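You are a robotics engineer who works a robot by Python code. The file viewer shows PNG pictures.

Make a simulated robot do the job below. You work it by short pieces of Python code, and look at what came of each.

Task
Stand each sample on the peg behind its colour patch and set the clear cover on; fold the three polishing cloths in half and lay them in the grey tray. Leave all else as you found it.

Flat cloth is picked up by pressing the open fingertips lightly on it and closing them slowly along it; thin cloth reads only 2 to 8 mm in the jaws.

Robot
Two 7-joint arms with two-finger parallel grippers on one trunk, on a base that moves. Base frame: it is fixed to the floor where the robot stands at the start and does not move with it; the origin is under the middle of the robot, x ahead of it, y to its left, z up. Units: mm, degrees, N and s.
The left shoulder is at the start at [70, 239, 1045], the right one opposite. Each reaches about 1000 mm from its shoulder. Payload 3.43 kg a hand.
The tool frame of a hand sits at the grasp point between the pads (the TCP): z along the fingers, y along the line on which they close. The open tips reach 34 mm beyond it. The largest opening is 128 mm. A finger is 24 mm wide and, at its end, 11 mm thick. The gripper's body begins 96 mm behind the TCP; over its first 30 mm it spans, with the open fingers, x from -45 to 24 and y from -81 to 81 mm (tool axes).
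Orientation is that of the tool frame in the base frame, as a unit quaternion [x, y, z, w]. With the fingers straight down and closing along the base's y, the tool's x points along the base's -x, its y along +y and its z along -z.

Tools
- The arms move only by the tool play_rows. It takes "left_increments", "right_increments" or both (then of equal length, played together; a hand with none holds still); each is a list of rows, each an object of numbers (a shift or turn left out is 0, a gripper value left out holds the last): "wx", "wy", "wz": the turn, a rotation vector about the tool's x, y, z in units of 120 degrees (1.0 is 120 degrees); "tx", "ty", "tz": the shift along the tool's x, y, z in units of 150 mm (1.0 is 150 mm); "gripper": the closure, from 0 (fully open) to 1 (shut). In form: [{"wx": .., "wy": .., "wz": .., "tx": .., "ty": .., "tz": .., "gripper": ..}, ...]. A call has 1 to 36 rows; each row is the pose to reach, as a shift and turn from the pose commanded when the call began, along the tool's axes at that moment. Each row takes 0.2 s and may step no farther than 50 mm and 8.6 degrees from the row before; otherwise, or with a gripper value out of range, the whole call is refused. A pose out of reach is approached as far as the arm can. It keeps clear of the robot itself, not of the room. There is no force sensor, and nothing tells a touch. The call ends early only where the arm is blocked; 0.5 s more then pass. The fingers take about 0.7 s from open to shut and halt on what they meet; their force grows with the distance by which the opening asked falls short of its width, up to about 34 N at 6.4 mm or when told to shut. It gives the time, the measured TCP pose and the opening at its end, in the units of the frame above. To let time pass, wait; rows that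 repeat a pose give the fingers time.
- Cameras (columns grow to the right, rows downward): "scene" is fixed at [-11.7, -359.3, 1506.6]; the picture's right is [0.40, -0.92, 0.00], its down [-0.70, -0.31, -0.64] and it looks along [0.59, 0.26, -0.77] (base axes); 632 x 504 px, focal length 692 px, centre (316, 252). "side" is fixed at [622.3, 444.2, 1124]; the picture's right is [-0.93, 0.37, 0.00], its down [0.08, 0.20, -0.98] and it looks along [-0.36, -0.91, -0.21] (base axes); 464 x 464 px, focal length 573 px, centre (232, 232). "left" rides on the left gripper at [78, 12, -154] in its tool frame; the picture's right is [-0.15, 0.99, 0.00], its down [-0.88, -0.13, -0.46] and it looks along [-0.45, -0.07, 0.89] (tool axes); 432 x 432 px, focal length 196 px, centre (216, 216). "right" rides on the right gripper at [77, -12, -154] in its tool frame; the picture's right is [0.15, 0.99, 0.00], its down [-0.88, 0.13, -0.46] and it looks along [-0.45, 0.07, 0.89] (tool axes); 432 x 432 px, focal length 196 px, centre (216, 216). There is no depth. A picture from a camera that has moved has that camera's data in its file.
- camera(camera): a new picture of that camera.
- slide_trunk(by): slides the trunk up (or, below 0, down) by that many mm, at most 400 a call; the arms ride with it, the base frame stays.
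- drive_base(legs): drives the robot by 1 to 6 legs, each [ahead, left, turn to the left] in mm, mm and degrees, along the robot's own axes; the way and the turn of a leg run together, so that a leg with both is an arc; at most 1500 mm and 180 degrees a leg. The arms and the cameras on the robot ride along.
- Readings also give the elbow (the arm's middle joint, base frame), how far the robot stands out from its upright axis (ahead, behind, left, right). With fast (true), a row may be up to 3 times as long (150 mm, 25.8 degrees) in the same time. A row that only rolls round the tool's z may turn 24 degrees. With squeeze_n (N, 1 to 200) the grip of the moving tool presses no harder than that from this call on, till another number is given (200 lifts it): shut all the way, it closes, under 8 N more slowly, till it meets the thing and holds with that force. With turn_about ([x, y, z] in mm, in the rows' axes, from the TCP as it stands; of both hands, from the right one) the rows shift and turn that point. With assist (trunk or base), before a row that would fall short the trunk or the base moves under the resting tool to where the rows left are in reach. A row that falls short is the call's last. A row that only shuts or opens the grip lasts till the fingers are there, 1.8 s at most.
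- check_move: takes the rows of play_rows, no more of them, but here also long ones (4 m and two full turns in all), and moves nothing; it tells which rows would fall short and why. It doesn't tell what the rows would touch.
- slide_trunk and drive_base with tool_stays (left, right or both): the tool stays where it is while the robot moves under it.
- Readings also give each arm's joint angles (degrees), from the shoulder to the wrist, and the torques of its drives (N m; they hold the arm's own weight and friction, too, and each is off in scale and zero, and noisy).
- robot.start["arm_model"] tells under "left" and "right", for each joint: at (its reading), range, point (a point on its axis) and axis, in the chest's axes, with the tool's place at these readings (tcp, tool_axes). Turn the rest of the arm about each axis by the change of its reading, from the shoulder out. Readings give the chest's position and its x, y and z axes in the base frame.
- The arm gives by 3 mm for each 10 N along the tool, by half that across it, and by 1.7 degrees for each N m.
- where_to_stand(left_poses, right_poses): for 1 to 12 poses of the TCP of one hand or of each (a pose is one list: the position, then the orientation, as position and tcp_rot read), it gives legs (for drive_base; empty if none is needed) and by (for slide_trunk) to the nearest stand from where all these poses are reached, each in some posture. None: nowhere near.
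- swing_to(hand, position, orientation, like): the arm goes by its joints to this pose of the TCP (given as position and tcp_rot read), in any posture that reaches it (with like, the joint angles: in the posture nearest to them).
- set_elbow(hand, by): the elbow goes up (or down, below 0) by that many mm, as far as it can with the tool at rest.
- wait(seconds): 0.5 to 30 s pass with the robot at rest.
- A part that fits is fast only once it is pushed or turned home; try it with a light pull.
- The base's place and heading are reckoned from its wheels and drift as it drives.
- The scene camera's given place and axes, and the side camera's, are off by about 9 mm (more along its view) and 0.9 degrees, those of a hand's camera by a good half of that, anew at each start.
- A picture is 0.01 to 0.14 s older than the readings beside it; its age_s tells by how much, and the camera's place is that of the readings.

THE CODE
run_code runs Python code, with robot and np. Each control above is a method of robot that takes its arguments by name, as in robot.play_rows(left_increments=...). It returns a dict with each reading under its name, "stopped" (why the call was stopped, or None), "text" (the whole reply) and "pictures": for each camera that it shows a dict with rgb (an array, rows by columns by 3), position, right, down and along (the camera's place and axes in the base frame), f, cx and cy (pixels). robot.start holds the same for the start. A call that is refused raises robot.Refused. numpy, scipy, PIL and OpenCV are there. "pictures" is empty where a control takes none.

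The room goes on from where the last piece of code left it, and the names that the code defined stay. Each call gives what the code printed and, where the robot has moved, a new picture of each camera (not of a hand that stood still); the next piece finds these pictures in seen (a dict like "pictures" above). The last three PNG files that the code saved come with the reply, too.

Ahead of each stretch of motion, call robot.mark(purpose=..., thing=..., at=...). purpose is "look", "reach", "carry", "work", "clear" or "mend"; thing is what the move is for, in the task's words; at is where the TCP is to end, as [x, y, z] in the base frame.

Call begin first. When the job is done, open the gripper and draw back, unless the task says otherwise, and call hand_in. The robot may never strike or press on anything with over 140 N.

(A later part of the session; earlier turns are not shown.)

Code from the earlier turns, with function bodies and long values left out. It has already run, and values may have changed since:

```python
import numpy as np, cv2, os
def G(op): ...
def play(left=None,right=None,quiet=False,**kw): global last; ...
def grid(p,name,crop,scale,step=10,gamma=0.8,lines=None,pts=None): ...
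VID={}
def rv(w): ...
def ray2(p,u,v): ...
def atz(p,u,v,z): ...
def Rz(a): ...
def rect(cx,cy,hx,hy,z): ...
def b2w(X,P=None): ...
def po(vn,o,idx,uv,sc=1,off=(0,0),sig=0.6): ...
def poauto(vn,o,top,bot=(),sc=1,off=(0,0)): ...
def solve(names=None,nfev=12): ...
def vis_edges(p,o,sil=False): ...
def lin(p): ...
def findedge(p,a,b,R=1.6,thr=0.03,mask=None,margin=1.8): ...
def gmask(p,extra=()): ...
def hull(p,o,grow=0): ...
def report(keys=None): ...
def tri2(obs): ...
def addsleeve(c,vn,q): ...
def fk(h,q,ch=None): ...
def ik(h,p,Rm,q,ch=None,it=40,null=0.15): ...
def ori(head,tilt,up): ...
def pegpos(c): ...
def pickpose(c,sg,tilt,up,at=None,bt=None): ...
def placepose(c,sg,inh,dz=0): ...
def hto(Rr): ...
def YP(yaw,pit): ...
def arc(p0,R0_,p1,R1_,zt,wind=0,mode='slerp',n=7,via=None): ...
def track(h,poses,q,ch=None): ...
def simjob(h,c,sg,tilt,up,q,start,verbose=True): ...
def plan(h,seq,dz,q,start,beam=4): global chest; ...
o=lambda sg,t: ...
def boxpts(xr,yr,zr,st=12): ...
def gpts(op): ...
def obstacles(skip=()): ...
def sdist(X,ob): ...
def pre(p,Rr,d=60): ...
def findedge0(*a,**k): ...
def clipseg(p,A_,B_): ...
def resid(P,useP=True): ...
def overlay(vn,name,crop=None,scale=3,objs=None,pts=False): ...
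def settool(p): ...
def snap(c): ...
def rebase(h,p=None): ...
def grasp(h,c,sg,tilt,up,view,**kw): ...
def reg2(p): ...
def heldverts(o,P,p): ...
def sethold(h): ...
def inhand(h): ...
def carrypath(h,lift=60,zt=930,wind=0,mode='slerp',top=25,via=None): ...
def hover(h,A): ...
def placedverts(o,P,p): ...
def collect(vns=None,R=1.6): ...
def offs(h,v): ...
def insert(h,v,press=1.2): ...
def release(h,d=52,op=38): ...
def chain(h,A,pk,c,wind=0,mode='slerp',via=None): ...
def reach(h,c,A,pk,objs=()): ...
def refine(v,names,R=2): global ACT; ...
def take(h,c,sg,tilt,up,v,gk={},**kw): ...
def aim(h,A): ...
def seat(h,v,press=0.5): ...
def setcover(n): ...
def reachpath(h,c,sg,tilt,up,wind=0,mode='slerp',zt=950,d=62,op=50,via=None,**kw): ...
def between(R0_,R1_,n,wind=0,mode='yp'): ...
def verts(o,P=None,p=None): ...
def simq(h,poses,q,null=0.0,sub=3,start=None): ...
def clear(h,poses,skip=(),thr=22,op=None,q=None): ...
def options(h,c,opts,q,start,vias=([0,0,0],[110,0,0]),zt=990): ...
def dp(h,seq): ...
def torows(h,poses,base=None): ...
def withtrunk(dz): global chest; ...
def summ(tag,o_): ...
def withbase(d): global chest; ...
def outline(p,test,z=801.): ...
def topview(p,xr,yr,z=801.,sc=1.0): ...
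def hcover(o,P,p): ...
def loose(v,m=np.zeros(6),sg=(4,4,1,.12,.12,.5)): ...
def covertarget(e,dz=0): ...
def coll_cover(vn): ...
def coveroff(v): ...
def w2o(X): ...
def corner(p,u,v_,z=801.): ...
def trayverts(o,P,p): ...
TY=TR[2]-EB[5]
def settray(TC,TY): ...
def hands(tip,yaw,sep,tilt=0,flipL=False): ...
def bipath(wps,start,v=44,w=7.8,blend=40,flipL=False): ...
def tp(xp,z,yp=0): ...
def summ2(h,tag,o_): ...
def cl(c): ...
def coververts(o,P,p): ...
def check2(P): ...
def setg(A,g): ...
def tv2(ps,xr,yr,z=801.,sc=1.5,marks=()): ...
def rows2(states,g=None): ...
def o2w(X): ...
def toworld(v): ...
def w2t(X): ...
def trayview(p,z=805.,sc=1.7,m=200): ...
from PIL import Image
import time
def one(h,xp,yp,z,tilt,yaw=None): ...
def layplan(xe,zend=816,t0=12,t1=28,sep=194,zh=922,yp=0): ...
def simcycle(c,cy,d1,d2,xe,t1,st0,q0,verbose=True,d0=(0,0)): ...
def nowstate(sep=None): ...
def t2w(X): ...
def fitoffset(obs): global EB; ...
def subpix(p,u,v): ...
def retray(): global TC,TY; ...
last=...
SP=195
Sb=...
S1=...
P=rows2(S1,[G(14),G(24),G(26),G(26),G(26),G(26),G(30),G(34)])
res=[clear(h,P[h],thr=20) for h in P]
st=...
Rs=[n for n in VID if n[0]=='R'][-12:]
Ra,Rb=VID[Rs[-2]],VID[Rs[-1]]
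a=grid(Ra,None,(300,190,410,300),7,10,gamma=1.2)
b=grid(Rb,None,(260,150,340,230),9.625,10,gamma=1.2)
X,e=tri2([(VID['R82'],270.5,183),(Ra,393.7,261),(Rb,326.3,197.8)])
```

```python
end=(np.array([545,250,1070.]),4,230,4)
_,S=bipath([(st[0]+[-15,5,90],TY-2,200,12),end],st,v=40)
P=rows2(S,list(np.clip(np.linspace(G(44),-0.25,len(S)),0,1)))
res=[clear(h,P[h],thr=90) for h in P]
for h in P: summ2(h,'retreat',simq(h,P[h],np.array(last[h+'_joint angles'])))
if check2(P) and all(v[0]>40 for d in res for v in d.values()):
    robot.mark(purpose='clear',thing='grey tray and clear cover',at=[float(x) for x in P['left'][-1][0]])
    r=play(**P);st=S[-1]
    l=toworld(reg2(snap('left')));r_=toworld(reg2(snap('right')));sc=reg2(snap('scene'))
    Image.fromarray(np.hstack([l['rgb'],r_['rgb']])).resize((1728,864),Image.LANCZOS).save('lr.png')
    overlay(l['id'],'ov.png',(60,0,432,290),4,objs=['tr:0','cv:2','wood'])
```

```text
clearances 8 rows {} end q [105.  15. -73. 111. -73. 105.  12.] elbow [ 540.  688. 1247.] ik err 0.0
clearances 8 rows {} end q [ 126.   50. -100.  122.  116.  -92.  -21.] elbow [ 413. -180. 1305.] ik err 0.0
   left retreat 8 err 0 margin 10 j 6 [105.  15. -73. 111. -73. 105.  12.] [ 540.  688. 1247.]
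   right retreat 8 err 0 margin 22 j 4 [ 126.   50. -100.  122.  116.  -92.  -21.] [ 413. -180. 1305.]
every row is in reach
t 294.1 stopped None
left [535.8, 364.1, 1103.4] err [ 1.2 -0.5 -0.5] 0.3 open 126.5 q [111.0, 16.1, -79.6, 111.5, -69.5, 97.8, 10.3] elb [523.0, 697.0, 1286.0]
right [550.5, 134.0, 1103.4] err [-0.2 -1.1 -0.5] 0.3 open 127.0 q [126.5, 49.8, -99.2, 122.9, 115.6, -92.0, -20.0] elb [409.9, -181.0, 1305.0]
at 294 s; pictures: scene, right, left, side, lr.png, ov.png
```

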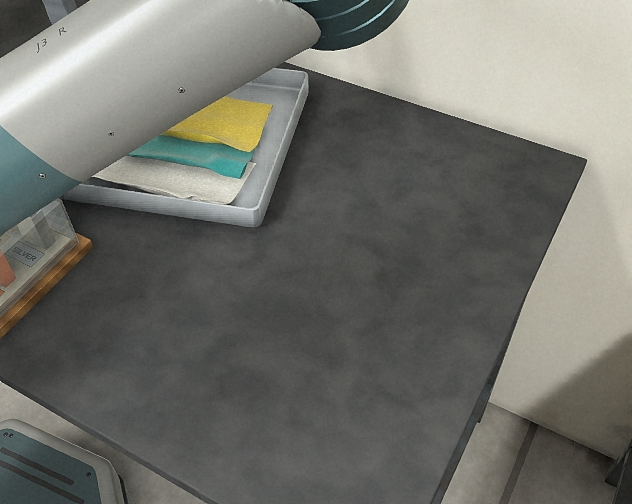

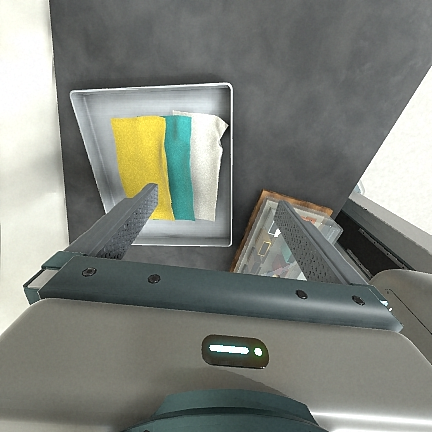

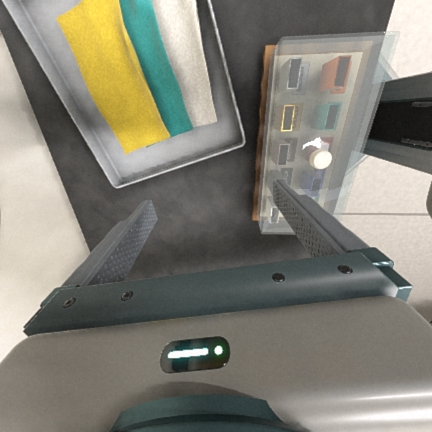

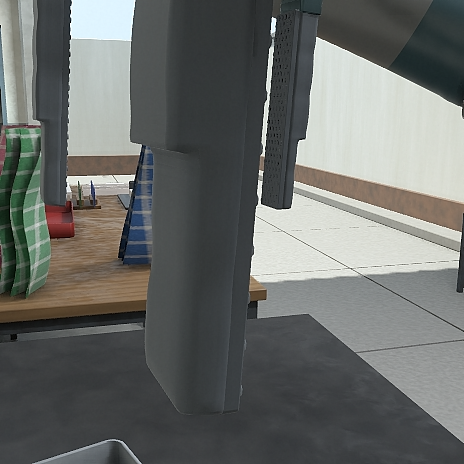

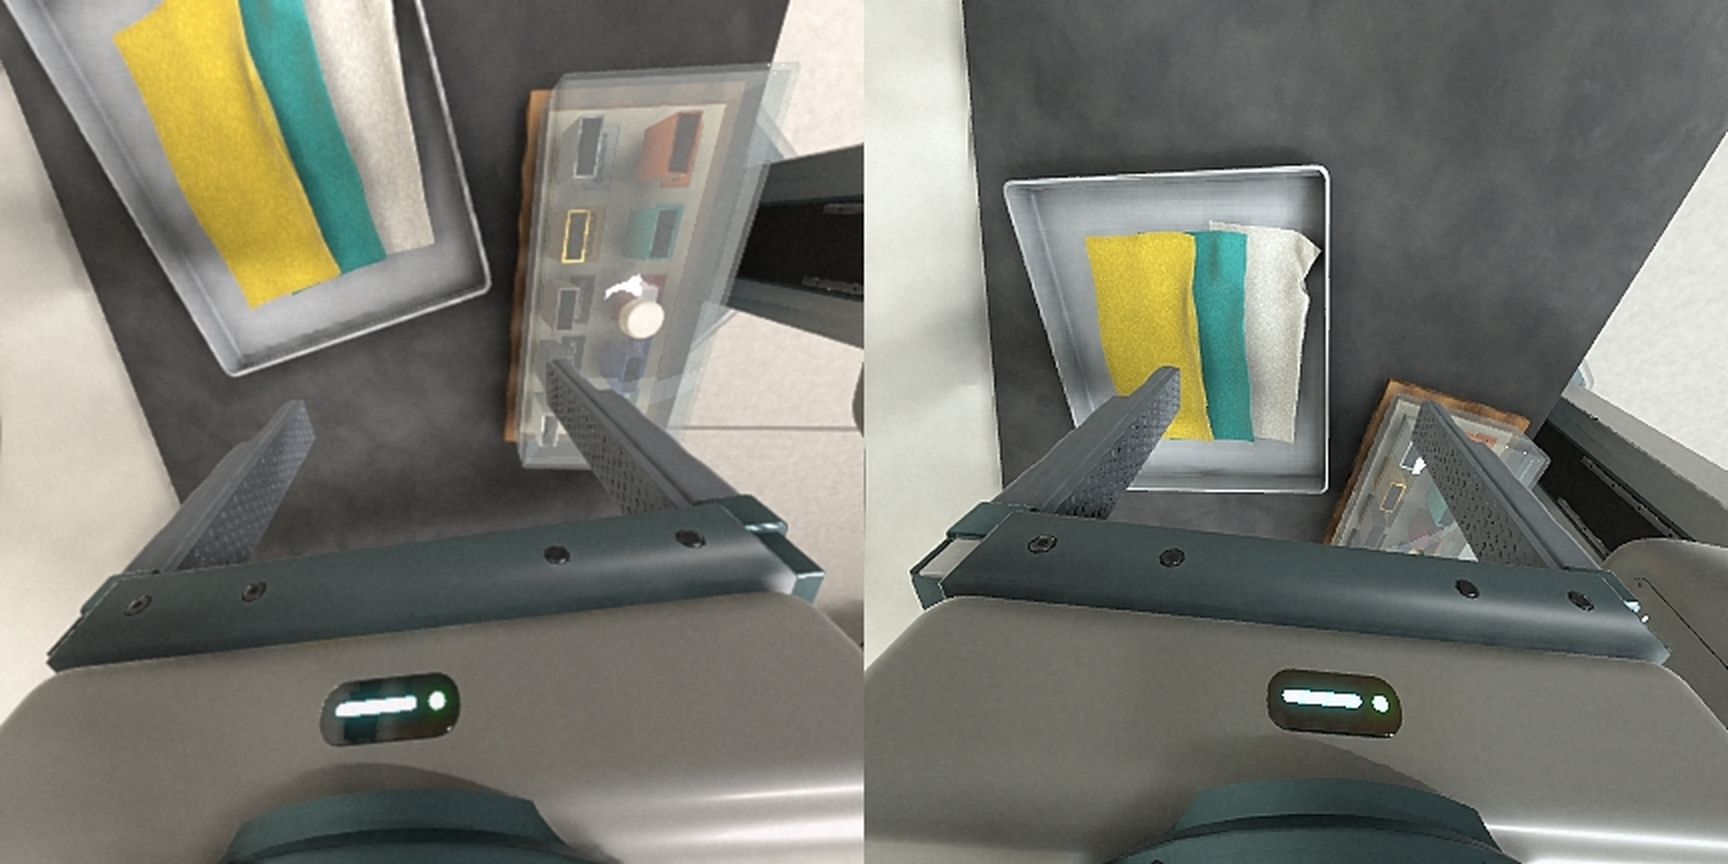

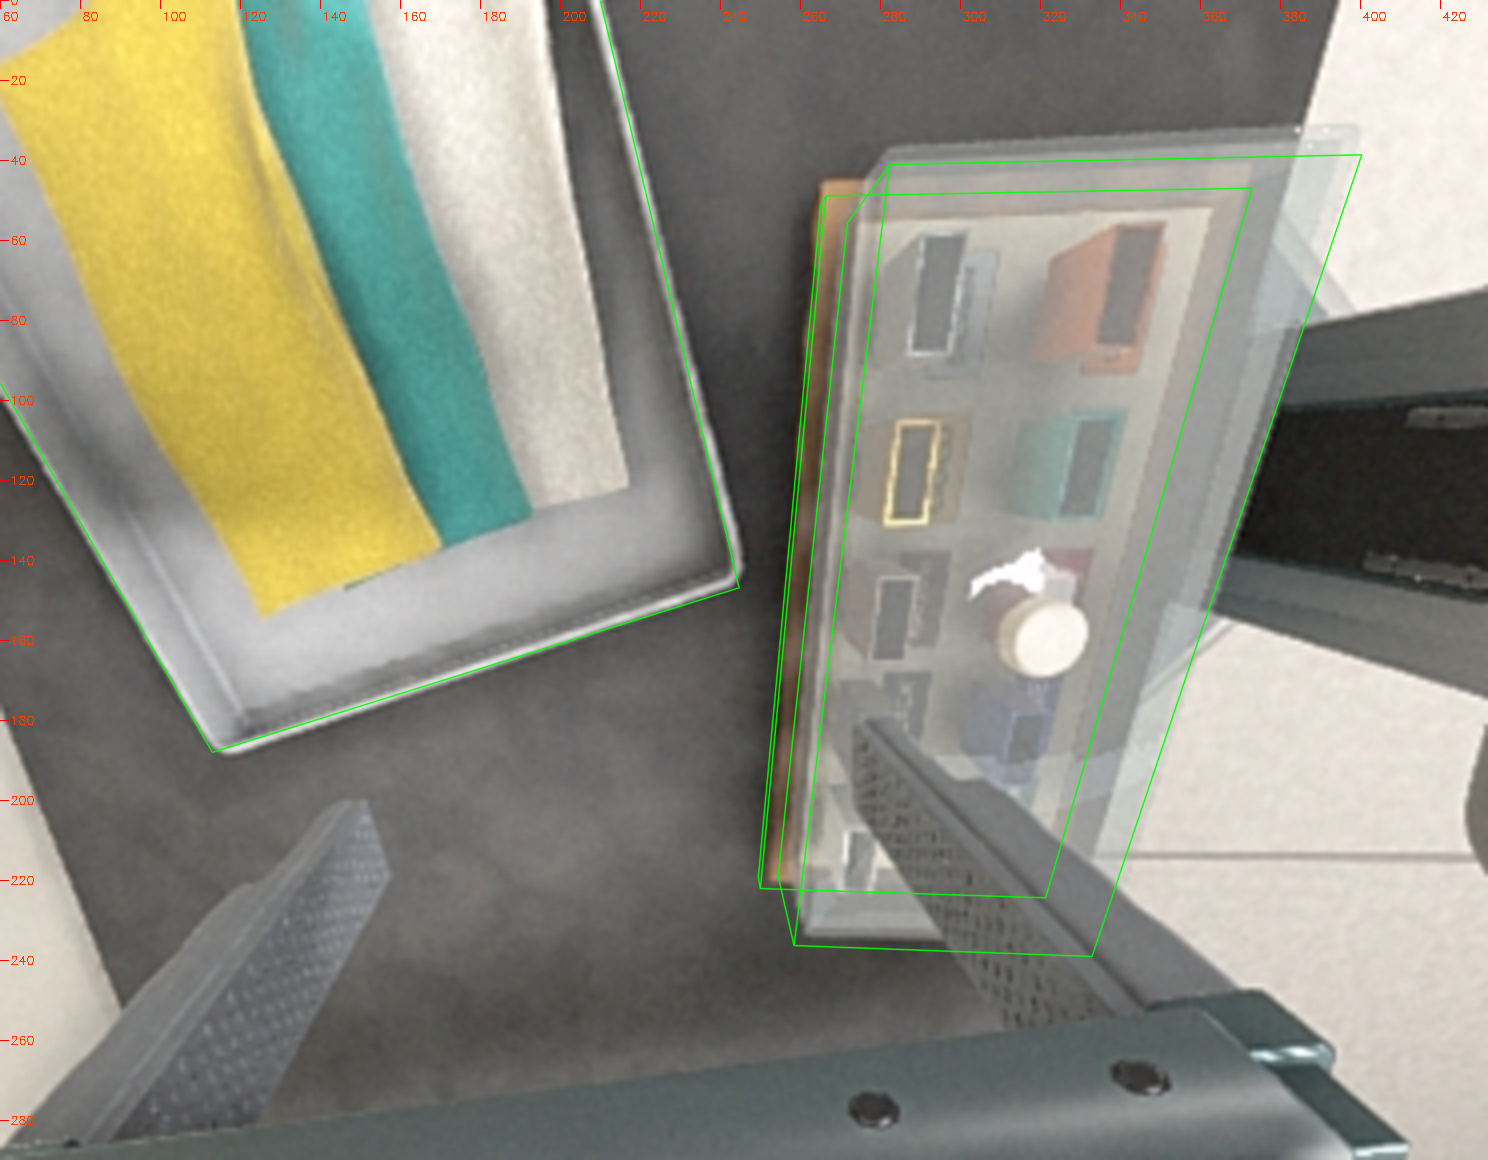

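```python
Ss=[n for n in VID if n[0]=='S'];print(Ss)
s0=robot.start['pictures']['scene'];s1=VID['S56'];s2=snap('scene')
ims=[grid(p,None,(0,30,330,350),1.8,0) for p in (s0,s1,s2)]
Image.fromarray(np.hstack(ims)).save('z.png')
grid(r_,'z2.png',(60,70,350,290),5,0)
print(last['left_opening'], last['right_opening'])
```

```text
['S1', 'S16', 'S17', 'S25', 'S44', 'S47', 'S51', 'S53', 'S55', 'S56', 'S58', 'S69', 'S70', 'S73', 'S85', 'S94', 'S103', 'S112', 'S121']
126.5 127.0
at 294 s; pictures: z.png, z2.png
```

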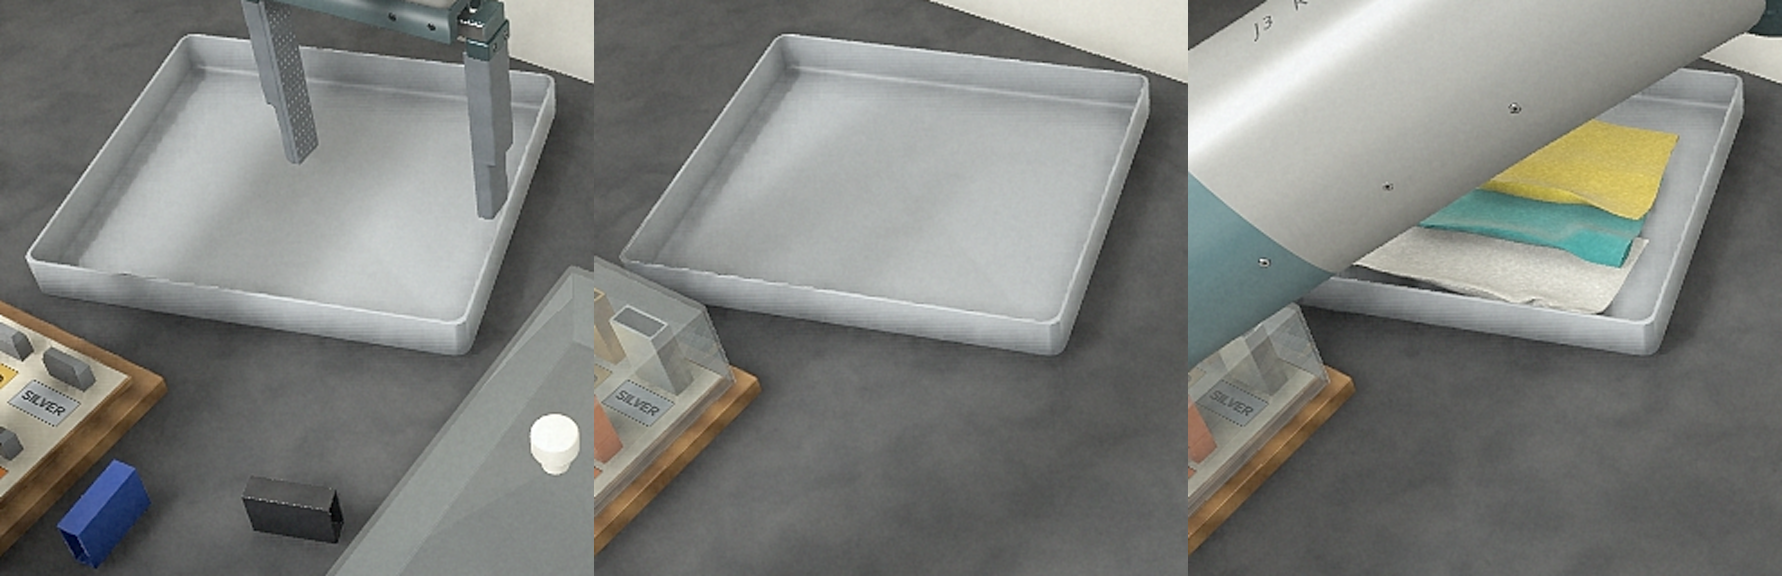

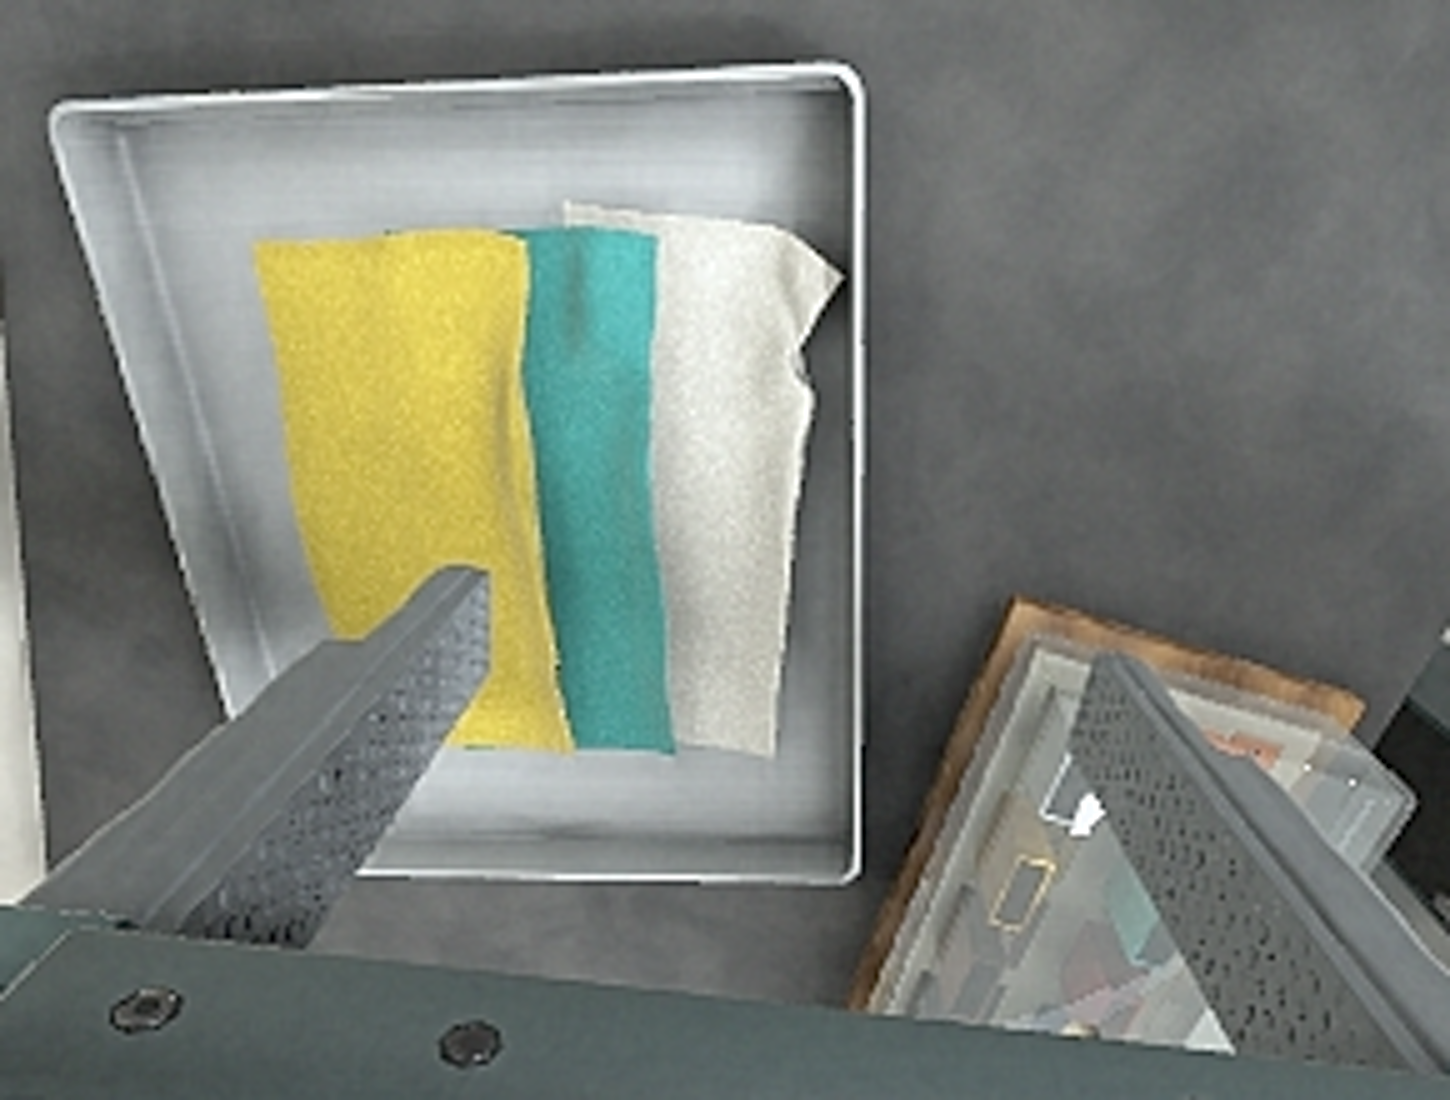

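Request:
hand_in()

```text
Handed in.
```

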